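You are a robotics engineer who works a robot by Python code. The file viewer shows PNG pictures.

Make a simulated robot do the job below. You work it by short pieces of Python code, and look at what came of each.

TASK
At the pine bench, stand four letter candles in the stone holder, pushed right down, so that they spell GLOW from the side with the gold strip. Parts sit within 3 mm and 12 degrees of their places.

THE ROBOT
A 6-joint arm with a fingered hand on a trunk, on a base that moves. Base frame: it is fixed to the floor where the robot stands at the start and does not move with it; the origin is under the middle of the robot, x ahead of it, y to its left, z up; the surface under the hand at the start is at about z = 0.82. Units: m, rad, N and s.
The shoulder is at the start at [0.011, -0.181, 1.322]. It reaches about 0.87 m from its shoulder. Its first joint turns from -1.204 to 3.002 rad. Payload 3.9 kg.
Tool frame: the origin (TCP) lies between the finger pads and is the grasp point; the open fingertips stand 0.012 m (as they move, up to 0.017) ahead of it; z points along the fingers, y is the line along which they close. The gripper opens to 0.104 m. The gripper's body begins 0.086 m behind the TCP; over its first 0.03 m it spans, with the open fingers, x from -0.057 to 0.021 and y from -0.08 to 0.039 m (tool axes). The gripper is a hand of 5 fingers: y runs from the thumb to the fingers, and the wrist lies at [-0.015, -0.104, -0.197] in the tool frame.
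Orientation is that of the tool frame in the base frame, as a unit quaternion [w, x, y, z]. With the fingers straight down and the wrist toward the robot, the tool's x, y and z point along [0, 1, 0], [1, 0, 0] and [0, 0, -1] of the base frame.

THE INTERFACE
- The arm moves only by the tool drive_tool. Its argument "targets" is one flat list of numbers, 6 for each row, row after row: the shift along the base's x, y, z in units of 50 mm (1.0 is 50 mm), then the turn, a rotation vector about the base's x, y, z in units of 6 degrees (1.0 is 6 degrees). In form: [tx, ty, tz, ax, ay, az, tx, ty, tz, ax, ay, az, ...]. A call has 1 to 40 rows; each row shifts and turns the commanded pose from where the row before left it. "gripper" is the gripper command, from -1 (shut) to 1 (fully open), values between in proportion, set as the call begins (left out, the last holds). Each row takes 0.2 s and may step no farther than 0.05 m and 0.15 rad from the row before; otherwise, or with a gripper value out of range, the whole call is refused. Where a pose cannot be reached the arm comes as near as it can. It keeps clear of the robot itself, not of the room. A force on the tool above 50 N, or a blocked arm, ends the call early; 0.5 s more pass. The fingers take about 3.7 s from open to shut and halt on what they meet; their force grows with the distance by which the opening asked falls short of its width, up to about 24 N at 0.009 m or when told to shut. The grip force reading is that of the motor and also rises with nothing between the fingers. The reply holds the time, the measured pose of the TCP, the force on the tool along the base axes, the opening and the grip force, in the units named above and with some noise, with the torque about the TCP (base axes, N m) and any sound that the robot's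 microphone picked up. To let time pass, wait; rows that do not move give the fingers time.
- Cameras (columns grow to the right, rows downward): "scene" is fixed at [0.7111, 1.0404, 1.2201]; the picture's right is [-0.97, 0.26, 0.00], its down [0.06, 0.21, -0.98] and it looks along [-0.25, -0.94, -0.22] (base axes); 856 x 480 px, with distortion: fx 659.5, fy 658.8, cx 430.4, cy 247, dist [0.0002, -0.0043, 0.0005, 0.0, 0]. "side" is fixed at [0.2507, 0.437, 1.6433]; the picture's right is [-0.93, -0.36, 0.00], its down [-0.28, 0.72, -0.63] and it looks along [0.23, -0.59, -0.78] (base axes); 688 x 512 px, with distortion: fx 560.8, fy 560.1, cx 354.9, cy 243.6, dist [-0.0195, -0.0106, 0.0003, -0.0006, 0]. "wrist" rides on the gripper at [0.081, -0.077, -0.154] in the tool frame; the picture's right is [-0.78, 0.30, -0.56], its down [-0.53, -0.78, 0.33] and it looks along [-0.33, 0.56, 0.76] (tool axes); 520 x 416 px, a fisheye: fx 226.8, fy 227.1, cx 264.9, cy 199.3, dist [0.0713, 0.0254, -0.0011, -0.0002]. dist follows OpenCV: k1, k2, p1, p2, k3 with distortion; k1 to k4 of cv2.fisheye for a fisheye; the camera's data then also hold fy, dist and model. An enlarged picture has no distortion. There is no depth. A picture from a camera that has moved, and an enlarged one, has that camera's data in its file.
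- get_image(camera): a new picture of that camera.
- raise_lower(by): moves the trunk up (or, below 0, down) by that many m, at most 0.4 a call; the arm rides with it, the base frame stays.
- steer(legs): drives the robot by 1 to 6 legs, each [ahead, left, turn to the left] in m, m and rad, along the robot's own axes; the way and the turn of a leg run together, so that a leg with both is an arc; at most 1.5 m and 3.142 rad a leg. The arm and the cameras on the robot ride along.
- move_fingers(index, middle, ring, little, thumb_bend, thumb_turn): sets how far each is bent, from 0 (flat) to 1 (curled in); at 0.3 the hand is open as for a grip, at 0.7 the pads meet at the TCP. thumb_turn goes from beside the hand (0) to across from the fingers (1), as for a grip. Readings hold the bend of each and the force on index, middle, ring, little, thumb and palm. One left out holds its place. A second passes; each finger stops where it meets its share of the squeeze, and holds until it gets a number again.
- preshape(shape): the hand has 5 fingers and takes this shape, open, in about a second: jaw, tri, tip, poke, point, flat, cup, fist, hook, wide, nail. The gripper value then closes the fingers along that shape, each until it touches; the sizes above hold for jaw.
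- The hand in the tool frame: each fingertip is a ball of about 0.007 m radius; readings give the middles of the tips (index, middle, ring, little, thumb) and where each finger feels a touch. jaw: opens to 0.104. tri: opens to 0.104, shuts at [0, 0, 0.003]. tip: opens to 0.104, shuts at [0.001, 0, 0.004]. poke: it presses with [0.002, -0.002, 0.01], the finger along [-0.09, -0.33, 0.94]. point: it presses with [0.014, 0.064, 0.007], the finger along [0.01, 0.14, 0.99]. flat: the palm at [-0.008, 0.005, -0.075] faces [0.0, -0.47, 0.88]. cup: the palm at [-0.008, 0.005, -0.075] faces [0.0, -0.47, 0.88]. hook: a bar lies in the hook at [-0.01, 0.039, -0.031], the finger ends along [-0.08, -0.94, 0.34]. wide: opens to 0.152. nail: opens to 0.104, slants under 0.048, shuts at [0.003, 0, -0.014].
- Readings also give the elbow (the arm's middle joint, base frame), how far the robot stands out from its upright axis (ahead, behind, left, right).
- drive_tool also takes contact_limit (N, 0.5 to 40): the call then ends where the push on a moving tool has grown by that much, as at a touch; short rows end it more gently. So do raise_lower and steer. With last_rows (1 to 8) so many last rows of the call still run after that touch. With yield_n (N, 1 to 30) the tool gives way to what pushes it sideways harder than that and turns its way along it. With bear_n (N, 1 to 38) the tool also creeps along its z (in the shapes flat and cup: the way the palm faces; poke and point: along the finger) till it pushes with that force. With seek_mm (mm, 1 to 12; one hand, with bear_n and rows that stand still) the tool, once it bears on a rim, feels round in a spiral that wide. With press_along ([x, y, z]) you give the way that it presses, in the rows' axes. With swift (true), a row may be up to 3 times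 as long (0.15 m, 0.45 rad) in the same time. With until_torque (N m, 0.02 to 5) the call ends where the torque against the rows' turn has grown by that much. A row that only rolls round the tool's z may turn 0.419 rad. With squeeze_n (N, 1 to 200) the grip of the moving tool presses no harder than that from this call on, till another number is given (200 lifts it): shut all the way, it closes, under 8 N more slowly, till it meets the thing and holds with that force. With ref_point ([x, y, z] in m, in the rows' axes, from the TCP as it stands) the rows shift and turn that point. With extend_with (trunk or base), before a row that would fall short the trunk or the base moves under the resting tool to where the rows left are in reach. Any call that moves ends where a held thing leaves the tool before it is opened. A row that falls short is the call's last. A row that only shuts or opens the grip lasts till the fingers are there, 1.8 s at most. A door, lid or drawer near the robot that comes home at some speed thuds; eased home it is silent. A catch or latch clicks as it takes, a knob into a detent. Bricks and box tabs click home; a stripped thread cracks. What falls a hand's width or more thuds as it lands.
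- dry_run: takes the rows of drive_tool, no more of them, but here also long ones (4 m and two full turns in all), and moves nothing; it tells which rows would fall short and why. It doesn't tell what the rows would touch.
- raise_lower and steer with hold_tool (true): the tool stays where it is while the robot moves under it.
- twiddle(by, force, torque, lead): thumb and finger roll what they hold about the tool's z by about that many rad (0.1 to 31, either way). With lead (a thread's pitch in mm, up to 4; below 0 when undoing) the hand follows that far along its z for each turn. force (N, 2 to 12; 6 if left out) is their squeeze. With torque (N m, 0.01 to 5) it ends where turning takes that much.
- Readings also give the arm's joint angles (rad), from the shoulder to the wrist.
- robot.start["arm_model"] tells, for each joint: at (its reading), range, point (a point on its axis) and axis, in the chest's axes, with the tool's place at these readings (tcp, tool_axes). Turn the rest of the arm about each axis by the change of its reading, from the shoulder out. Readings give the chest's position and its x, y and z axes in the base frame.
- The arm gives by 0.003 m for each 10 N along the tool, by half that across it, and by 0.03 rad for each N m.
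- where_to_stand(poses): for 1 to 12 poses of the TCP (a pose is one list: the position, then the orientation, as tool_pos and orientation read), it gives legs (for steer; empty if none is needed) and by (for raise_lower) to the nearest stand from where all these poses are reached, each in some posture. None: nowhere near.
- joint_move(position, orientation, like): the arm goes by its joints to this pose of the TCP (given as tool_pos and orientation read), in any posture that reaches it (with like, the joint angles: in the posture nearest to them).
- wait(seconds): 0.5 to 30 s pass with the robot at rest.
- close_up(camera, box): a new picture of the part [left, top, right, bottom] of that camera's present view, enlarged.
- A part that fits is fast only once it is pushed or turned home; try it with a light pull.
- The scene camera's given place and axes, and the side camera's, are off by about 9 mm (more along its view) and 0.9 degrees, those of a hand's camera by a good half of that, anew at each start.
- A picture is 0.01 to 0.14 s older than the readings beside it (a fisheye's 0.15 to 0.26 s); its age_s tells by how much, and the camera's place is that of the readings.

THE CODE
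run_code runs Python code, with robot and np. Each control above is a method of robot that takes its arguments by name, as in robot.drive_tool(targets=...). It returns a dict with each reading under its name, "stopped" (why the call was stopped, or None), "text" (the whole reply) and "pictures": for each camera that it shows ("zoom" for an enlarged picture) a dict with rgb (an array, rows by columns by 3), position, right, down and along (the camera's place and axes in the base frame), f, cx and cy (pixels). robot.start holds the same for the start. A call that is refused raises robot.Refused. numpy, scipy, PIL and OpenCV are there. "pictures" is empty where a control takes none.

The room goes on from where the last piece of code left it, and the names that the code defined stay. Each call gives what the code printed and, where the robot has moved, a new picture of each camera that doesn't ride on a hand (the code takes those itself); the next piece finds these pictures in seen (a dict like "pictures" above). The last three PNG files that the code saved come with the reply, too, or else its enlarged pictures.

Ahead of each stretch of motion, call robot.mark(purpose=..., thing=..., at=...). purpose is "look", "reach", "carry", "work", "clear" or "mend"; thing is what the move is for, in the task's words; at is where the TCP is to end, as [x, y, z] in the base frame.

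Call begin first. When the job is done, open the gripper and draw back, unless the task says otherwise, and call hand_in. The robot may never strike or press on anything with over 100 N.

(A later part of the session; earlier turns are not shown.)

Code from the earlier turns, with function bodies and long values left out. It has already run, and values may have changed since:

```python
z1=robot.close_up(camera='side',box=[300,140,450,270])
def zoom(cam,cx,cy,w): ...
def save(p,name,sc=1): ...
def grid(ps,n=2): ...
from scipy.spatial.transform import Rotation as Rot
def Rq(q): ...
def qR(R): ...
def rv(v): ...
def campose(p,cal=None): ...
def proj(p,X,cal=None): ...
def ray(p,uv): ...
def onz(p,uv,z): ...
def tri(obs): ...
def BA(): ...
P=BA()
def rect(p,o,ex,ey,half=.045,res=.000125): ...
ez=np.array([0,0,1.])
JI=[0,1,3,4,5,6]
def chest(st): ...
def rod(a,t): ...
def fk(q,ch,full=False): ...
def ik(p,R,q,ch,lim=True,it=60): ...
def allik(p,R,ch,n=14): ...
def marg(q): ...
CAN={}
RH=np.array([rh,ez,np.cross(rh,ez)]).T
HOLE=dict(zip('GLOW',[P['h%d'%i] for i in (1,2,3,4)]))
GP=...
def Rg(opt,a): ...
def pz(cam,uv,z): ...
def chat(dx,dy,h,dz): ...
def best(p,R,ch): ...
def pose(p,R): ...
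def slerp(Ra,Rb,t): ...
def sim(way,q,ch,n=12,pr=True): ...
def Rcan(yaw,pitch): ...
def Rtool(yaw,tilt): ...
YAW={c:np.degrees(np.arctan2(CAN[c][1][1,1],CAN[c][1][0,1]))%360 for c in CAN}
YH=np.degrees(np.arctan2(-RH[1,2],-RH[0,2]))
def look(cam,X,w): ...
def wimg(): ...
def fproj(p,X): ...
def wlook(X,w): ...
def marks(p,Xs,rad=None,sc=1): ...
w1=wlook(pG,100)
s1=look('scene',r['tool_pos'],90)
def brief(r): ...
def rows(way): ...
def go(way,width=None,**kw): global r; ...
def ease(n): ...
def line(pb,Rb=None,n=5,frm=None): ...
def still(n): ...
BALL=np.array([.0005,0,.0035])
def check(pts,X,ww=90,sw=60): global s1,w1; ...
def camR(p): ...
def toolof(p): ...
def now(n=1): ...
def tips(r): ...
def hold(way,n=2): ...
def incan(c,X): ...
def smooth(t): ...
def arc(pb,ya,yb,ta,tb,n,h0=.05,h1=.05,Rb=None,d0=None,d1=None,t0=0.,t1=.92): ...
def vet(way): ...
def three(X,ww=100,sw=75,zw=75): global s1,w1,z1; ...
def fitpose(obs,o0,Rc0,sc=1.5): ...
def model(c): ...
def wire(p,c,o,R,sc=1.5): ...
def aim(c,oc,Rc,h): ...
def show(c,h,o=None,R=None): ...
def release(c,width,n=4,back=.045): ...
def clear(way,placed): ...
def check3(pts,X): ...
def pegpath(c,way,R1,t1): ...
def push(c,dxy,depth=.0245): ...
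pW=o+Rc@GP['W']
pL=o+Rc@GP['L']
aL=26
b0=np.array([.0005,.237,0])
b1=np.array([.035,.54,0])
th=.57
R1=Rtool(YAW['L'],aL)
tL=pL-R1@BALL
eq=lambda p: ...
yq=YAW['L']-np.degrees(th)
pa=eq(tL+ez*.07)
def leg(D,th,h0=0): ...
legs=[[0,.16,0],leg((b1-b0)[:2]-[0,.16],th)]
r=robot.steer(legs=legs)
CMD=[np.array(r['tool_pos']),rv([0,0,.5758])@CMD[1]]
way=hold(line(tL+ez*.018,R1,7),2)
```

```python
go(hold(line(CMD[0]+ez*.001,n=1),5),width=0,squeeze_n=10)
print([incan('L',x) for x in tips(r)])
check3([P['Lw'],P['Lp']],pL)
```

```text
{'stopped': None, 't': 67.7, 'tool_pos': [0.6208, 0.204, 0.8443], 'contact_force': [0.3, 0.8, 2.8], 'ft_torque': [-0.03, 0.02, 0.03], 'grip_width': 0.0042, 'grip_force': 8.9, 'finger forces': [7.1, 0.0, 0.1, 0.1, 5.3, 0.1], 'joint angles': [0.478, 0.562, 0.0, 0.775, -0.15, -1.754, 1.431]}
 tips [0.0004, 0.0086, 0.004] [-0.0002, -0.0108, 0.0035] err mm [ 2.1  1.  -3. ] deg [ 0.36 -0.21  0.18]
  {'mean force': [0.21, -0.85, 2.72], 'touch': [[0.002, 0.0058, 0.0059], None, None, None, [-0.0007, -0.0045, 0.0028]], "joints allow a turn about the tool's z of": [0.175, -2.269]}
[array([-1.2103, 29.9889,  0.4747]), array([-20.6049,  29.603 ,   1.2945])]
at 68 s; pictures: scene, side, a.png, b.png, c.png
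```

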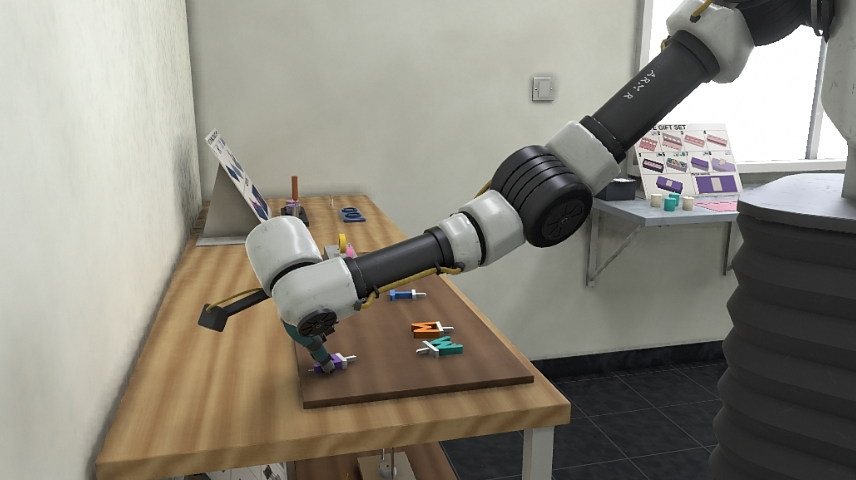

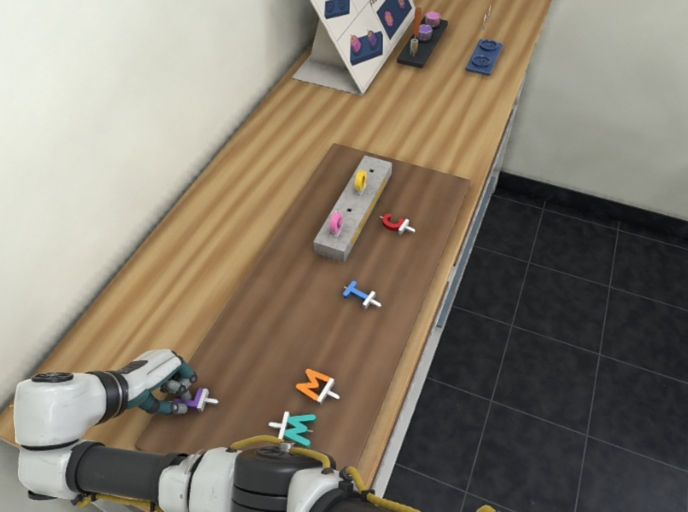

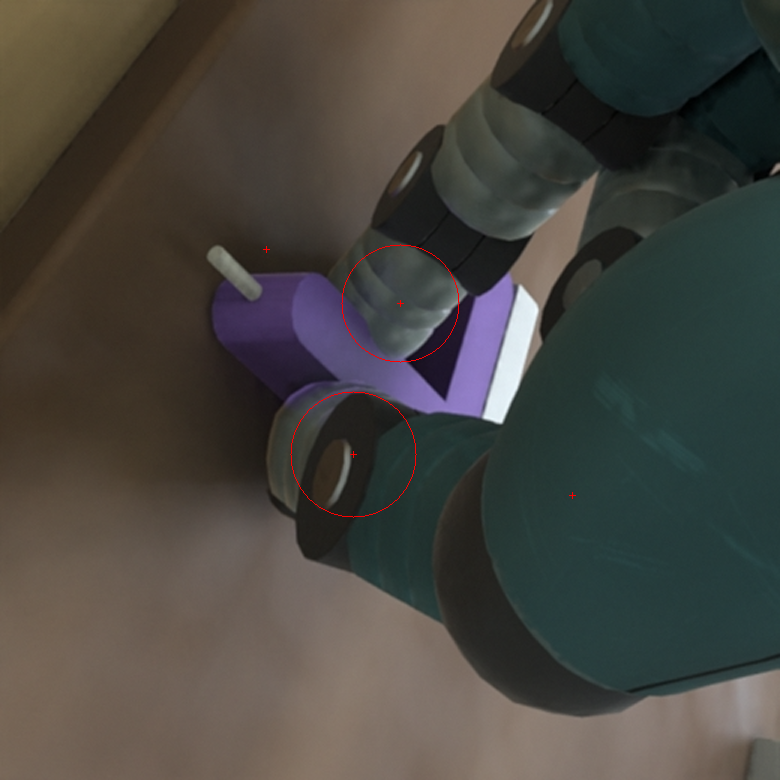

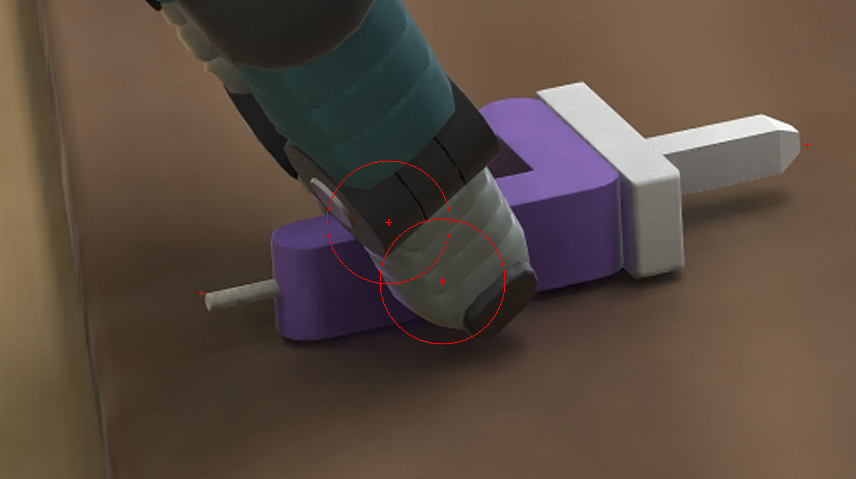

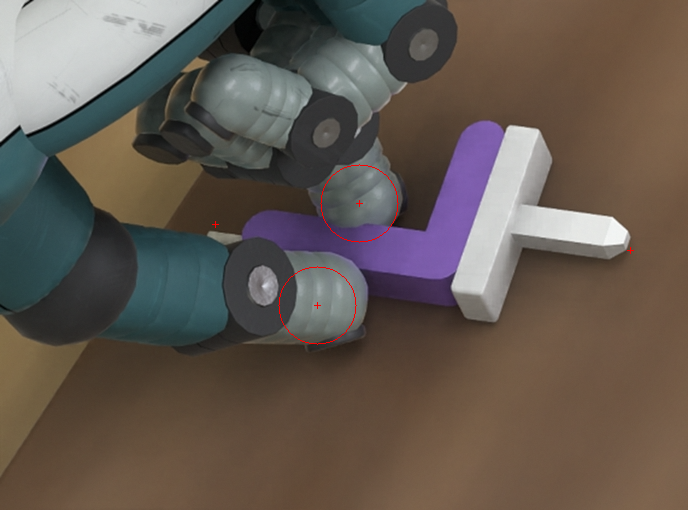

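```python
RL2=Rtool(YH,aL-90);tH=HOLE['L']+RH@GP['L']-RL2@BALL
robot.mark(purpose='carry',thing='letter candle L',at=tH.tolist())
go(hold(line(CMD[0]+ez*.02,n=4),1))
check3([],pL+ez*.02)
```

```text
{'stopped': None, 't': 68.8, 'tool_pos': [0.6221, 0.2031, 0.8663], 'contact_force': [-0.2, 0.0, 0.0], 'ft_torque': [0.0, 0.01, 0.02], 'grip_width': 0.007, 'grip_force': 4.5, 'finger forces': [4.0, 0.0, 0.0, 0.0, 3.9, 0.1], 'joint angles': [0.45, 0.588, 0.0, 0.876, -0.124, -1.829, 1.415]}
 tips [0.0004, 0.0086, 0.004] [-0.0006, -0.0117, 0.0019] err mm [ 3.4  0.1 -1. ] deg [ 0.36 -0.21  0.18]
  {'touch': [[0.0008, 0.003, 0.0039], None, None, None, [0.0001, -0.0052, 0.0032]], "joints allow a turn about the tool's z of": [0.349, -2.269]}
at 69 s; pictures: scene, side, a.png, b.png, c.png
```

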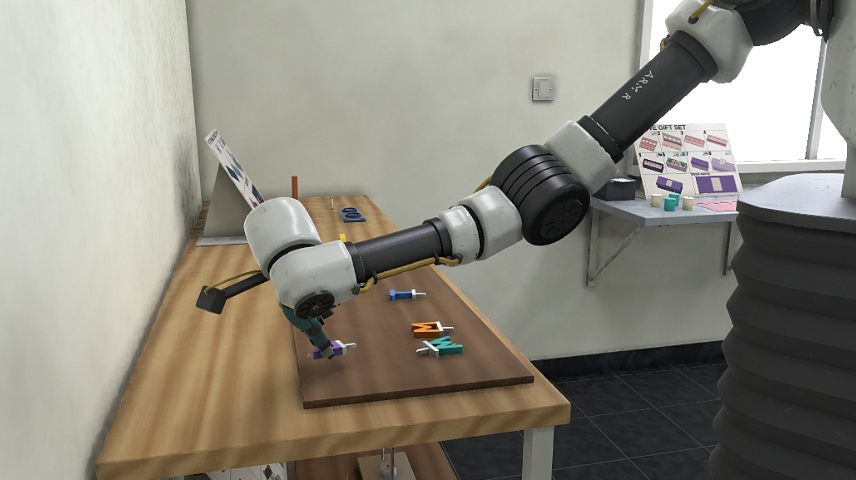

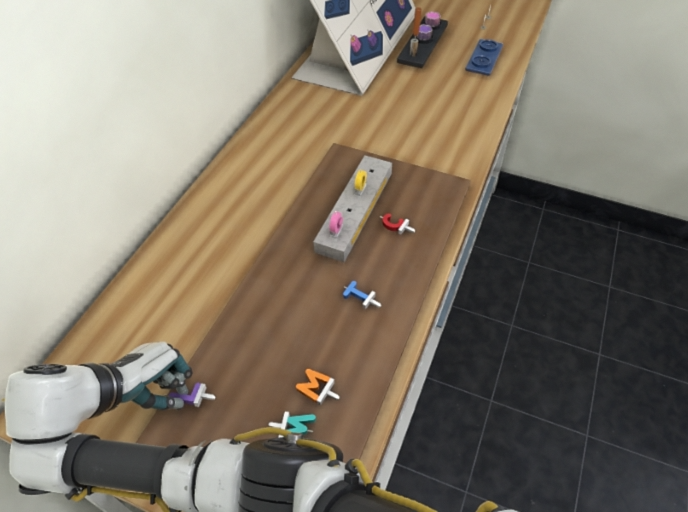

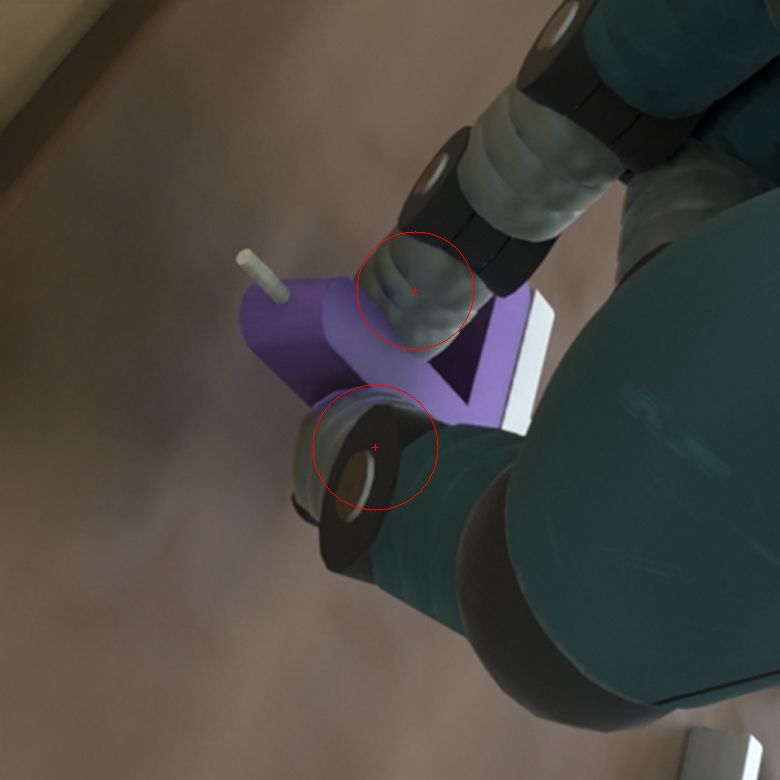

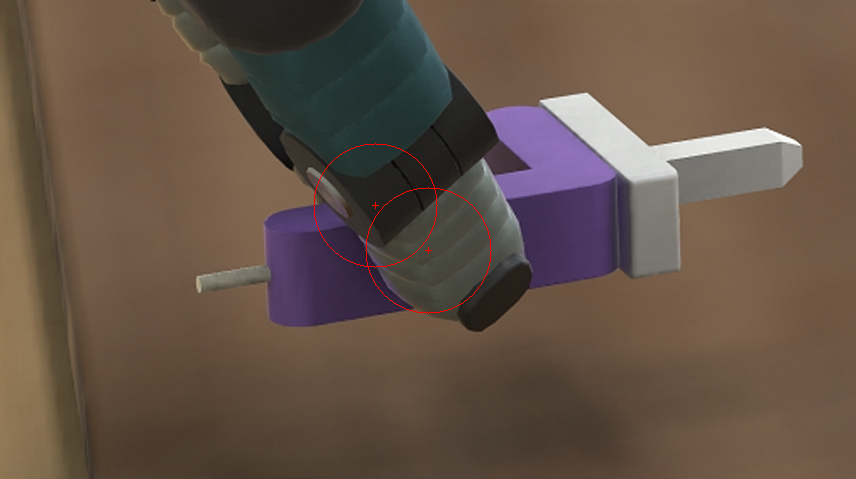

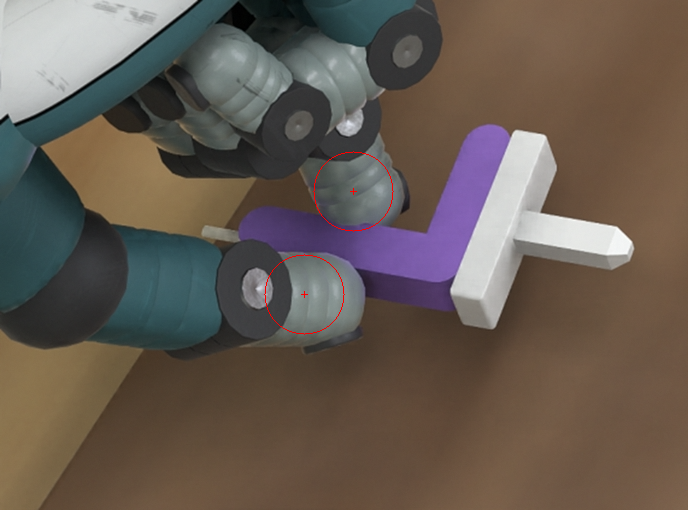

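```python
oc,Rc=fitpose([(z1,(-10,53.7,0),(204,231)),(z1,(0,-20,0),(632,249)),(z1,(-16,6,5.8),(451,290)),(z1,(-16,0,5.8),(482,295)),(z1,(-16,0,-5.8),(494,330)),(z1,(16,6,5.8),(513,130)),(z1,(16,0,5.8),(545,134)),(z1,(16,0,-5.8),(557,168)),
(s1,(-10,53.7,0),(198,285)),(s1,(0,-20,0),(802,156)),(s1,(-16,6,5.8),(628,181)),(s1,(-16,0,5.8),(678,173)),(s1,(-16,0,-5.8),(681,270)),(s1,(-16,6,-5.8),(632,279)),(s1,(16,6,5.8),(539,101)),(s1,(16,0,5.8),(587,93))],*CAN['L'],sc=1)
print([(x-oc)@Rc*1000 for x in tips(r)])
ptL,RtL=aim('L',oc,Rc,0);print(ptL,np.degrees(Rot.from_matrix(RtL@RL2.T).as_rotvec()))
for dy in (.28,.32,.36):
    ch=chat(0,dy,0,0);print(dy)
    print(' L place',*ik(ptL,RtL,np.array([0,.4,0,1.4,-.6,-.7,2.4]),ch))
    print(' W pick',*ik(pW,Rtool(YAW['W'],35),np.array([0,0,0,1.7,.5,-1.2,-1.6]),ch))
    for a in (35,40): print(' W place',*ik(HOLE['W']+RH@GP['W'],Rtool(YH,a-90),np.array([0,.4,0,1.4,-.6,-.7,2.4]),ch))
```

```text
res [-0.5 -3.1 -1.9  0.7 -4.5  1.3 -2.   2.5 -1.8 -0.6  1.4 -4.2  2.1 -2.3  1.4 -3.5  0.3 -0.2 -1.5 -2.3  0.7 -0.3  1.8 -0.8  2.7  1.4  0.7  1.1 -2.1  0.8 -0.3
  0.8]
off mm [ 0.8003  0.5355 19.9982] rot deg [ 4.1533 -0.0939  0.9676]
[array([ 0.6389, 30.2567,  2.0805]), array([-19.7674,  30.5703,   3.071 ])]
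[ 0.5179 -0.22    0.8938] [ 0.9842  0.7922 -4.0742]
0.28
 L place [ 0.0319  0.4091  0.      1.2548 -0.859  -0.636   2.7869] 6.307596914502281e-07
 W pick [ 0.0643 -0.0073  0.      1.8063  0.7526 -1.4537 -1.9192] 3.5838609902363928e-06
 W place [ 0.1952  0.6004  0.      0.904  -0.5391 -0.3677  2.5016] 1.535127795526777e-05
 W place [ 0.214   0.5984  0.      0.9662 -0.3379 -0.484   2.2423] 9.066425663076545e-05
0.32
 L place [ 0.0559  0.4838  0.      1.1639 -0.8334 -0.5631  2.8361] 6.508843229189654e-06
 W pick [ 0.0605  0.1304  0.      1.8013  0.8845 -1.4243 -1.9036] 3.1100867849846237e-06
 W place [ 0.3071  0.636   0.      0.6729 -0.615  -0.2116  2.5592] 9.676805216553565e-05
 W place [ 0.3196  0.6291  0.      0.7665 -0.2914 -0.3557  2.1738] 2.48119455474635e-05
0.36
 L place [ 0.0943  0.5486  0.      1.0454 -0.8405 -0.4718  2.9011] 6.011481311058656e-05
 W pick [ 0.0582  0.2644  0.      1.778   1.0158 -1.3855 -1.9073] 2.350713867937869e-05
 W place [ 0.4709  0.6664  0.      0.4058 -0.6164 -0.0609  2.4925] 0.00874569479578081
 W place [ 0.5298  0.6444  0.      0.4099 -0.2897 -0.1528  2.0736] 8.680847209415694e-05
at 69 s; pictures: none, as the robot has not moved
```

```python
way=line(np.array([.635,.225,.945]),Rtool(YAW['L']+8,-22),10);vet(way)
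q=sim([tuple(CMD)]+way,np.array(r['joint angles']),chest(r),n=1)
assert robot.dry_run(targets=rows(way))['text'].startswith('every')
go(way)
assert r['finger forces'][0]>2 and not r['stopped']
cb=chest(r)
legs=[leg([-.0335,-.14],-.577,.577),[0,-.12,0]]
r=robot.steer(legs=legs);print(r['text'])
ca=chest(r);dh=np.arctan2(ca[1][1,0],ca[1][0,0])-np.arctan2(cb[1][1,0],cb[1][0,0])
CMD=[np.array(r['tool_pos']),rv([0,0,dh])@CMD[1]];brief(r)
check3([],CMD[0])
```

```text
max step 0.010219151851263977 0.10523063329373374 every row is in reach
fingertips at the last pose, as now bent (base frame): [[0.64, 0.218, 0.94], [0.606, 0.219, 0.992], [0.588, 0.215, 0.993], [0.576, 0.212, 0.993], [0.632, 0.236, 0.941]]
[[ 0.39  0.61  0.99 -0.08 -1.85  1.45  0.    0.16  0.87]
 [ 0.31  0.64  1.13 -0.02 -1.86  1.51  0.    0.15  0.88]
 [ 0.22  0.69  1.27  0.06 -1.85  1.59  0.    0.15  0.89]
 [ 0.12  0.74  1.42  0.13 -1.83  1.69  0.    0.18  0.89]
 [ 0.01  0.81  1.55  0.21 -1.78  1.81  0.    0.23  0.9 ]
 [-0.1   0.89  1.66  0.27 -1.71  1.95  0.    0.3   0.91]
 [-0.22  0.98  1.76  0.32 -1.62  2.1   0.    0.39  0.92]
 [-0.35  1.08  1.83  0.35 -1.52  2.27  0.    0.49  0.93]
 [-0.49  1.22  1.88  0.37 -1.41  2.46  0.    0.54  0.93]
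 [-0.63  1.35  1.91  0.39 -1.32  2.65  0.    0.35  0.93]]
{'stopped': None, 't': 71.6, 'tool_pos': [0.6335, 0.2253, 0.9399], 'contact_force': [-0.7, 0.7, 0.4], 'ft_torque': [0.0, -0.03, 0.0], 'grip_width': 0.0052, 'grip_force': 4.7, 'finger forces': [4.1, 0.0, 0.0, 0.1, 4.2, 0.0], 'joint angles': [-0.649, 1.384, 0.0, 1.918, 0.426, -1.307, 2.667]}
 tips [0.0021, 0.0078, 0.0038] [0.0004, -0.0106, 0.0036] err mm [-1.5  0.3 -5.1] deg [-0.03  1.36 -0.25]
  {'touch': [[0.0009, 0.0031, 0.0039], None, None, None, [0.0017, -0.0049, 0.0019]], "joints allow a turn about the tool's z of": [0.175, 0.0]}
t: 75.2
tool_pos: [0.3375, -0.3156, 0.939]
orientation: [0.022, 0.976, -0.128, 0.176]
contact_force: [-0.3, -0.2, 0.0]
ft_torque: [0.0, 0.02, 0.01]
grip_width: 0.0062
grip_force: 5.0
shape: tip
bend: [0.69, 0.99, 1.0, 1.0, 0.67, 1.0]
finger forces: [4.3, 0.1, 0.1, 0.1, 4.1, 0.0]
fingertips: [[0.0021, 0.0078, 0.0038], [-0.0093, -0.0029, -0.0554], [-0.026, -0.0046, -0.0636], [-0.0373, -0.006, -0.0692], [0.0007, -0.0113, 0.003]]
touch: [[0.0027, 0.0033, 0.004], -, -, -, [0.0007, -0.0046, 0.0026]]
joint angles: [-0.66, 1.396, 0.0, 1.918, 0.429, -1.304, 2.677]
elbow: [0.0056, -0.2317, 1.2583]
trunk travel left (down, up): [-0.425, 0.033]
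robot x, y, heading: [-0.0034, 0.2758, 0.013]
stands out: [0.346, 0.284, 0.284, 0.63]
chest position: [-0.0287, 0.2675, 1.3217]
chest axes: [[0.9999, 0.0106, -0.0033], [-0.0105, 0.9999, 0.005], [0.0033, -0.005, 1.0]]
{'stopped': None, 't': 75.2, 'tool_pos': [0.3375, -0.3156, 0.939], 'contact_force': [-0.3, -0.2, 0.0], 'ft_torque': [0.0, 0.02, 0.01], 'grip_width': 0.0062, 'grip_force': 5.0, 'finger forces': [4.3, 0.1, 0.1, 0.1, 4.1, 0.0], 'joint angles': [-0.66, 1.396, 0.0, 1.918, 0.429, -1.304, 2.677]}
 tips [0.0021, 0.0078, 0.0038] [0.0007, -0.0113, 0.003] err mm [0. 0. 0.] deg [ 0.52  1.49 -0.36]
  {'touch': [[0.0027, 0.0033, 0.004], None, None, None, [0.0007, -0.0046, 0.0026]]}
at 75 s; pictures: scene, side, a.png, b.png, c.png
```

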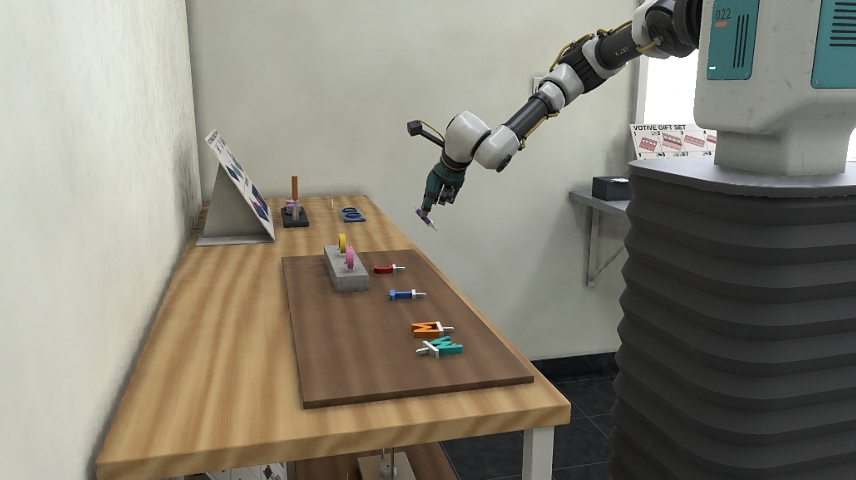

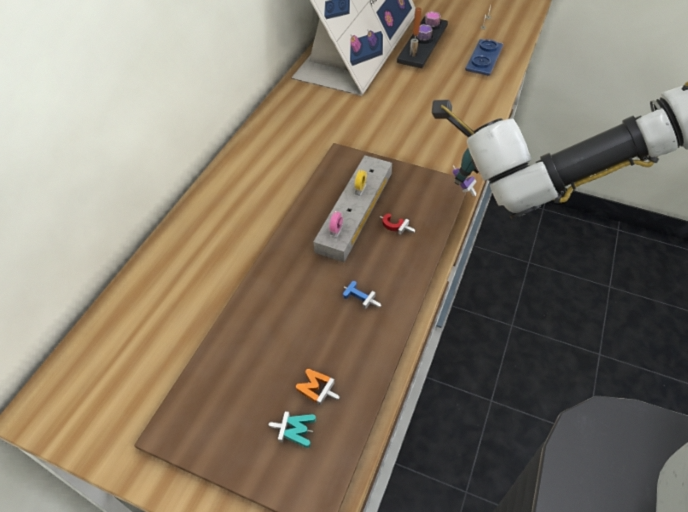

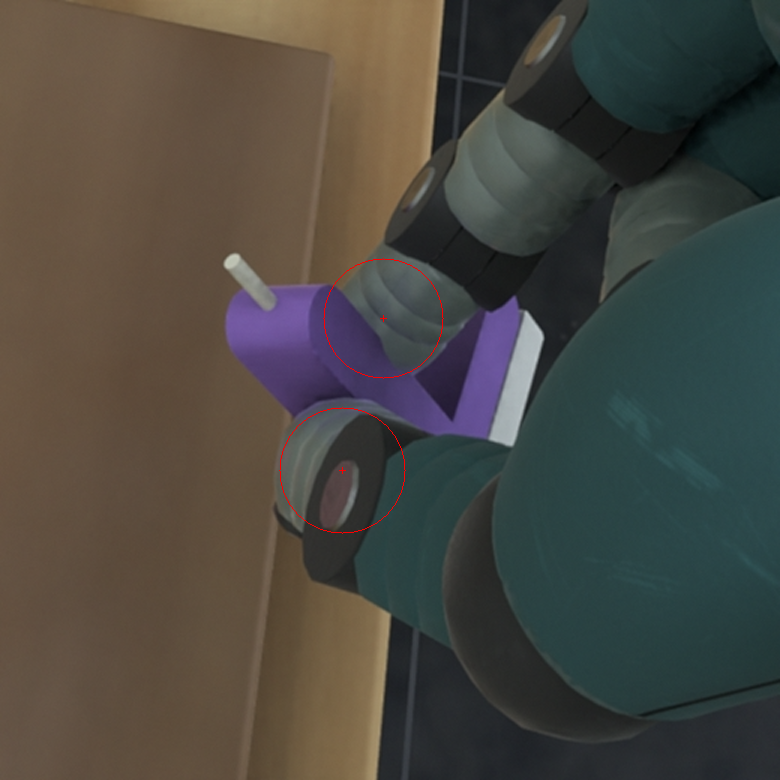

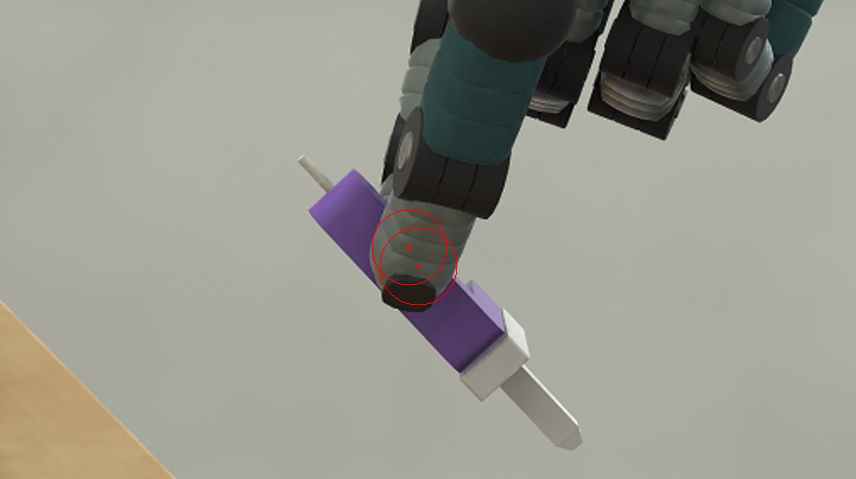

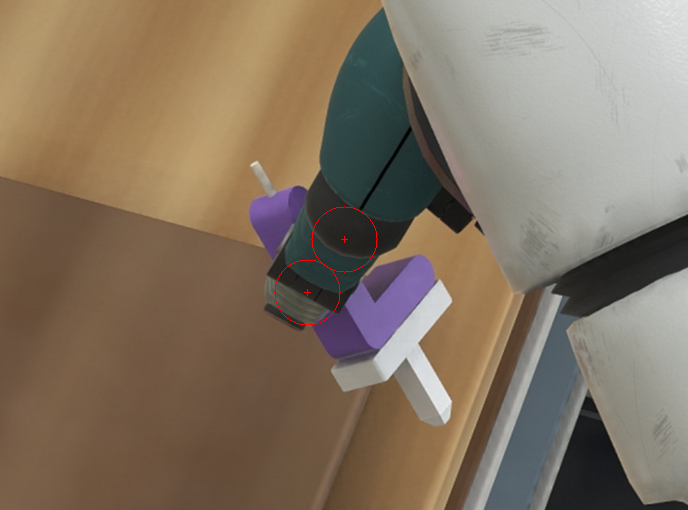

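```python
CMD[1]=Rq(r['orientation'])
ya=YAW['L']+8+np.degrees(dh)
way=hold(arc(ptL+ez*.040,ya,YH,-22,aL-90,16,Rb=RtL,d0=np.array([.06,.06,.015]),d1=np.array([-.05,0,.025]),t1=.95),2);d=vet(way);clear(way,'GO')
q=np.array(r['joint angles']);qs=[]
for p,R in way: q,e=ik(p,R,q,chest(r));qs.append(np.r_[q[JI],e,p])
print(np.round(np.array(qs)[::2],3))
assert d['text'].startswith('every')
go(way)
three(HOLE['L']+ez*.05,110,100,80)
save(w1,'a.png',1.5);save(s1,'b.png',1.5);save(z1,'c.png',1.5)
```

```text
max step 0.017173670218366955 0.06267869465248663 every row is in reach
fingertips at the last pose, as now bent (base frame): [[0.521, -0.228, 0.934], [0.464, -0.212, 0.952], [0.449, -0.209, 0.94], [0.44, -0.207, 0.933], [0.521, -0.209, 0.934]]
clear of candles 0.006 lowest body 0.895
[[-0.805  1.566  1.925  0.456 -1.205  2.878  0.     0.344 -0.309  0.941]
 [-0.91   1.692  1.949  0.398 -1.156  3.002  0.024  0.363 -0.292  0.945]
 [-1.008  1.818  1.955  0.31  -1.128  3.002  0.085  0.388 -0.272  0.949]
 [-1.101  1.941  1.934  0.215 -1.12   3.002  0.146  0.417 -0.254  0.951]
 [-1.152  2.07   1.883  0.146 -1.138  3.002  0.197  0.446 -0.238  0.951]
 [-1.152  2.187  1.824  0.129 -1.179  3.002  0.236  0.473 -0.228  0.948]
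 [-1.152  2.266  1.765  0.128 -1.214  3.002  0.271  0.496 -0.222  0.943]
 [-1.152  2.316  1.717  0.138 -1.231  3.002  0.296  0.512 -0.22   0.936]
 [-1.152  2.335  1.701  0.157 -1.22   3.002  0.299  0.518 -0.22   0.934]]
{'stopped': None, 't': 78.9, 'tool_pos': [0.517, -0.2199, 0.9347], 'contact_force': [-0.4, -0.4, -0.4], 'ft_torque': [0.02, -0.02, 0.03], 'grip_width': 0.0052, 'grip_force': 4.2, 'finger forces': [3.7, 0.0, 0.0, 0.0, 3.7, 0.1], 'joint angles': [-0.007, 0.442, 0.0, 1.445, -0.709, -0.763, 2.63]}
 tips [0.0014, 0.0079, 0.0038] [0.0013, -0.0123, 0.0025] err mm [-0.9  0.1  0.9] deg [-0.11  0.05 -0.01]
  {'mean force': [0.4, 0.26, -0.39], 'touch': [[0.0019, 0.0031, 0.0043], None, None, None, [0.0006, -0.0064, 0.0033]], "joints allow a turn about the tool's z of": [1.047, -0.524]}
at 79 s; pictures: scene, side, a.png, b.png, c.png
```

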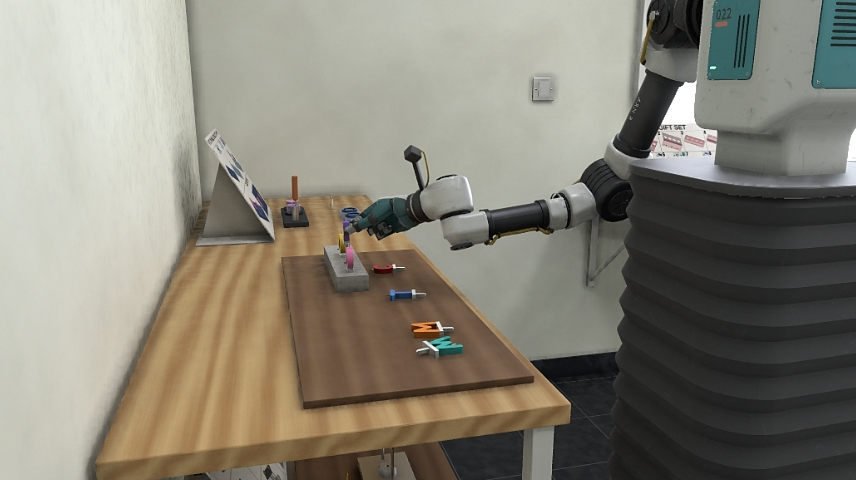

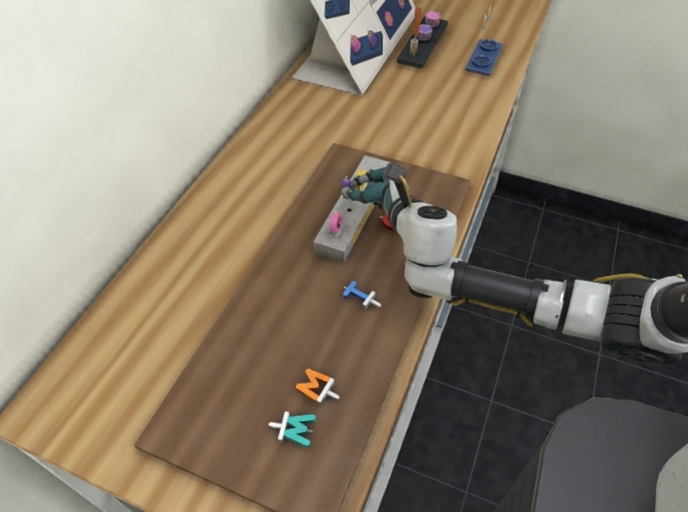

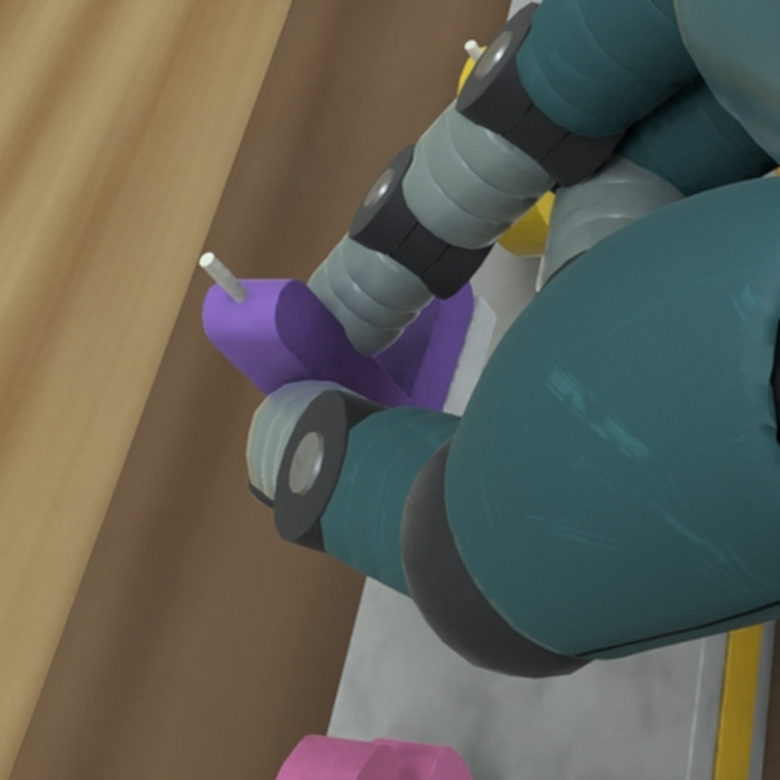

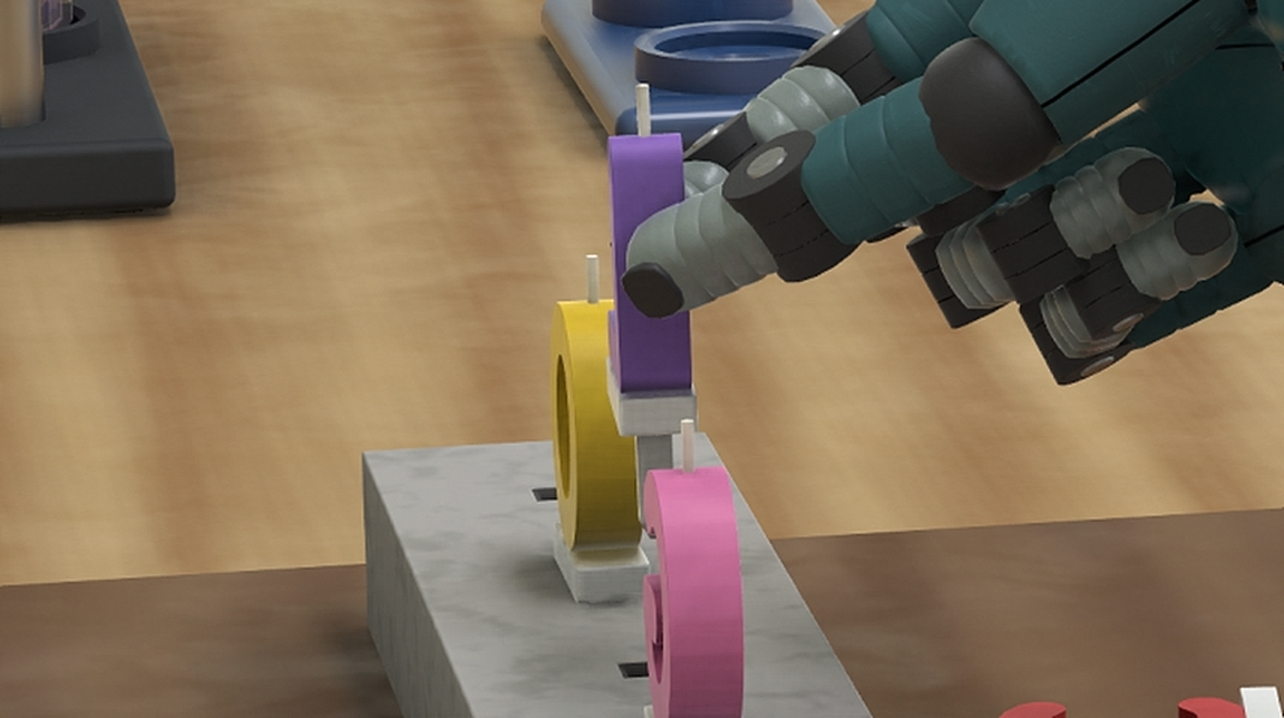

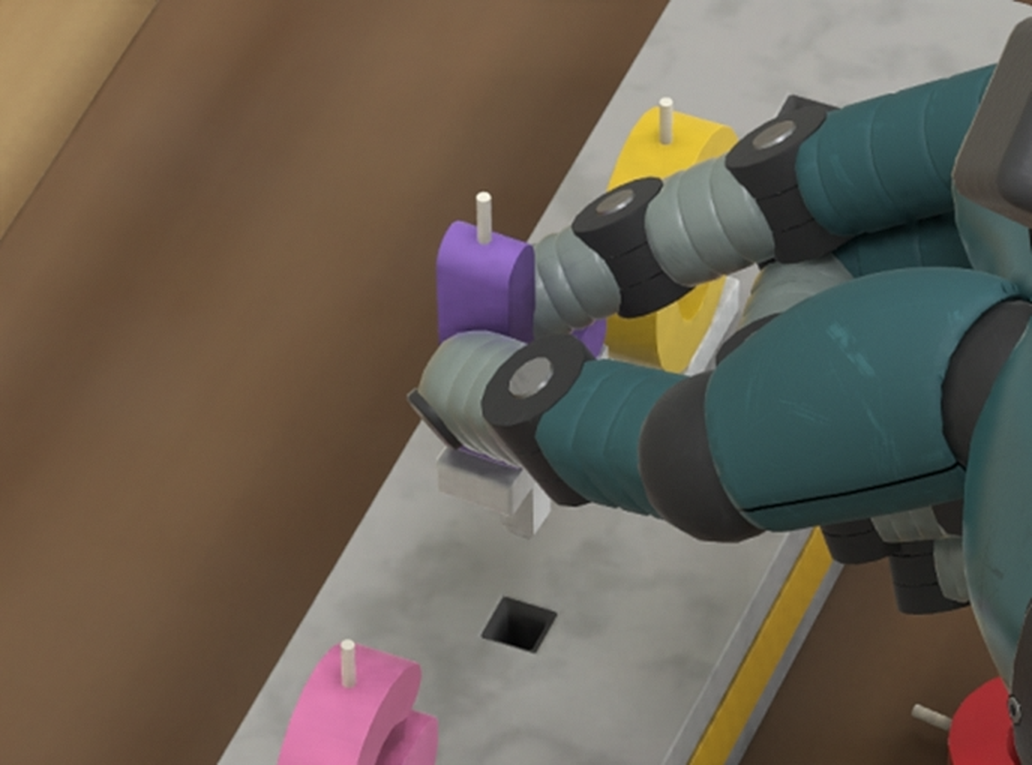

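```python
oc,Rc=fitpose([(s1,(-10,53.9,0),(642,85)),(s1,(-16,6,-5.8),(618,400)),(s1,(-16,6,5.8),(697,396)),(s1,(-16,0,-5.8),(620,436)),(s1,(-16,0,5.8),(697,433)),(s1,(16,6,-5.8),(606,360)),
 (z1,(-10,53.9,0),(483.5,196)),(z1,(-2.75,-17,2.75),(533,534)),(z1,(-2.75,-17,-2.75),(501,524)),(z1,(2.75,-17,2.75),(549,511)),(z1,(-16,0,-5.8),(440,491)),(z1,(-16,0,5.8),(512,513)),(z1,(-16,6,-5.8),(438,463)),(z1,(-16,6,5.8),(511,485))],HOLE['L'],RH)
save(wire(s1,'L',oc,Rc),'b.png');save(wire(z1,'L',oc,Rc),'c.png');save(wire(w1,'L',oc,Rc),'a.png')
pt,Rt=aim('L',oc,Rc,.0205)
way=line(pt,Rt,n=6);vet(way+[(pt-ez*.026,Rt)]);print(ik(pt-ez*.026,Rt,np.array(r['joint angles']),chest(r)))
print('little knuckle',tri([(s1,(1062,383)),(z1,(900,610))]))
```

```text
res [-0.4 -0.6  1.2  0.2 -0.9 -0.   1.   1.6  0.2  0.7 -0.7 -2.2  1.6 -1.9  1.1  0.5 -0.6 -0.6  1.6 -0.7 -1.8  0.7 -0.3  2.5 -1.1 -1.  -0.1  0.9]
off mm [-1.2691  0.4248 41.2568] rot deg [ 1.0563  0.7181 -3.0403]
max step 0.026000000000000023 0.011724172529138911 every row is in reach
fingertips at the last pose, as now bent (base frame): [[0.522, -0.228, 0.887], [0.464, -0.215, 0.904], [0.45, -0.212, 0.893], [0.44, -0.211, 0.884], [0.521, -0.208, 0.887]]
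(array([ 0.0094,  0.4258,  0.    ,  1.2217, -0.9408, -0.5667,  2.8743]), np.float64(6.3553752903201404e-06))
little knuckle (array([ 0.385 , -0.2007,  0.8816]), [6.83, 6.83])
at 79 s; pictures: scene, side, b.png, c.png, a.png
```

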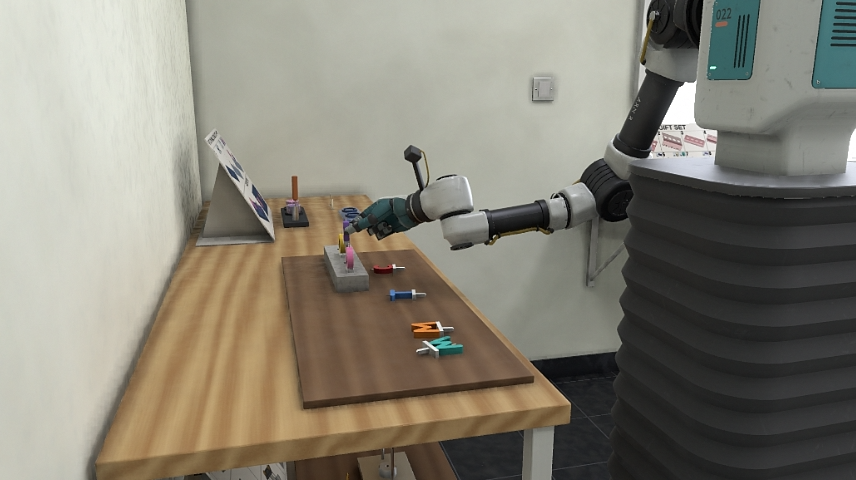

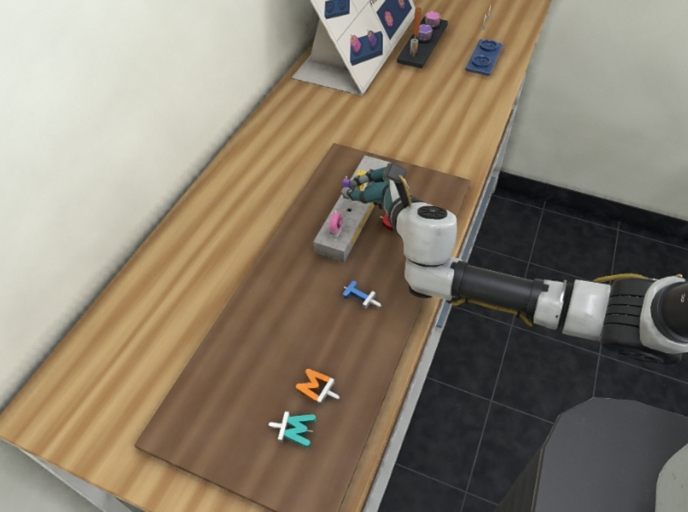

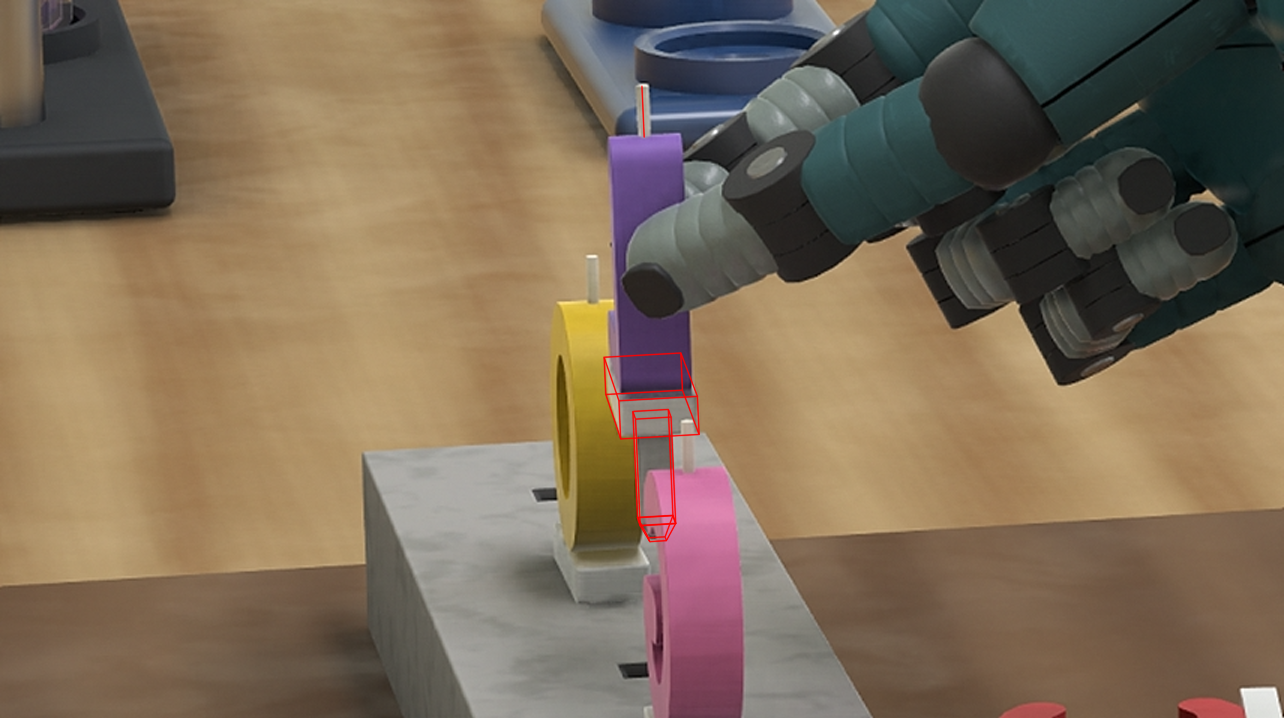

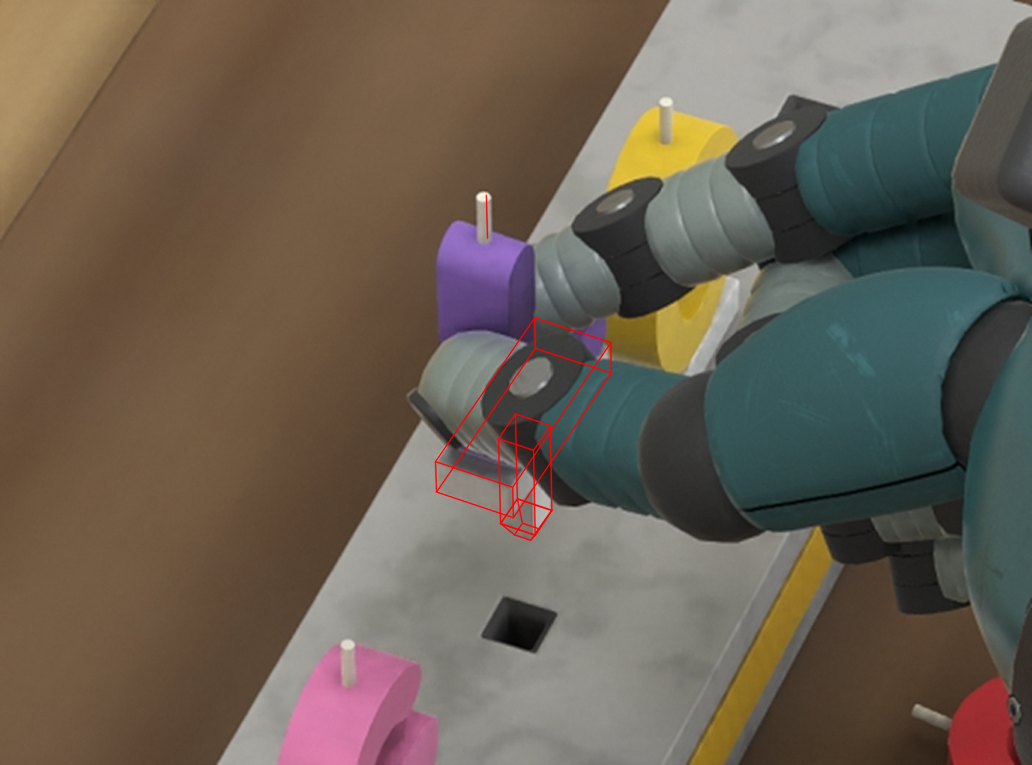

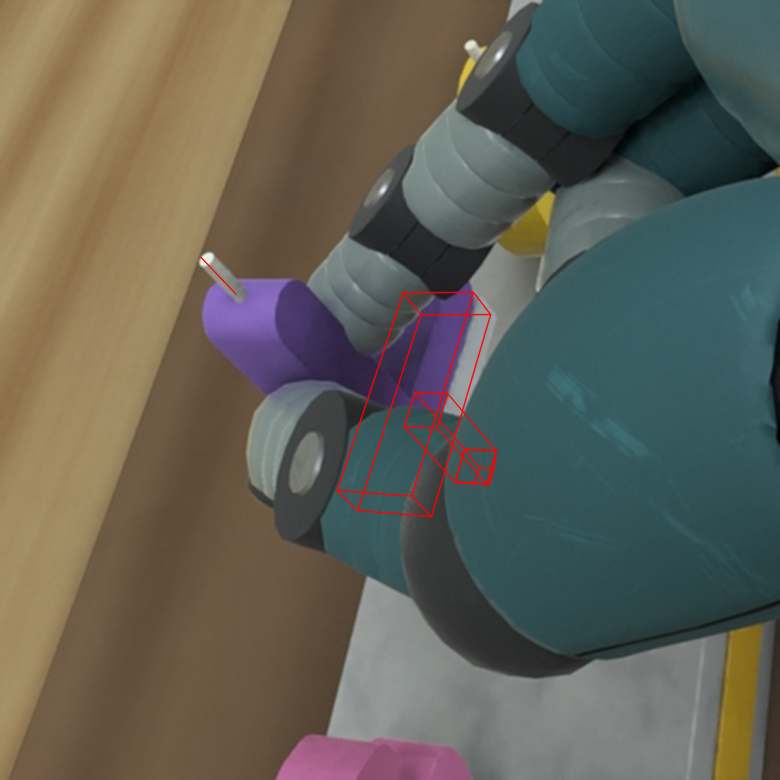

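```python
go(hold(way,2))
show('L',.0205);save(w1,'a.png',1.5)
```

```text
{'stopped': None, 't': 80.7, 'tool_pos': [0.5172, -0.2198, 0.913], 'contact_force': [0.2, -0.4, -0.7], 'ft_torque': [0.03, 0.01, -0.01], 'grip_width': 0.0067, 'grip_force': 4.7, 'finger forces': [3.8, 0.0, 0.0, 0.1, 3.8, 0.0], 'joint angles': [-0.016, 0.443, 0.0, 1.346, -0.822, -0.634, 2.752]}
 tips [0.0014, 0.0079, 0.0038] [0.0003, -0.0118, 0.0029] err mm [-1.2  0.4  0.2] deg [ 0.06 -0.23  0.06]
  {'mean force': [0.04, 0.1, -0.02], 'touch': [[0.0012, 0.0029, 0.0043], None, None, None, [-0.0005, -0.0049, 0.0028]], "joints allow a turn about the tool's z of": [1.222, -0.175]}
at 81 s; pictures: scene, side, b.png, c.png, a.png
```

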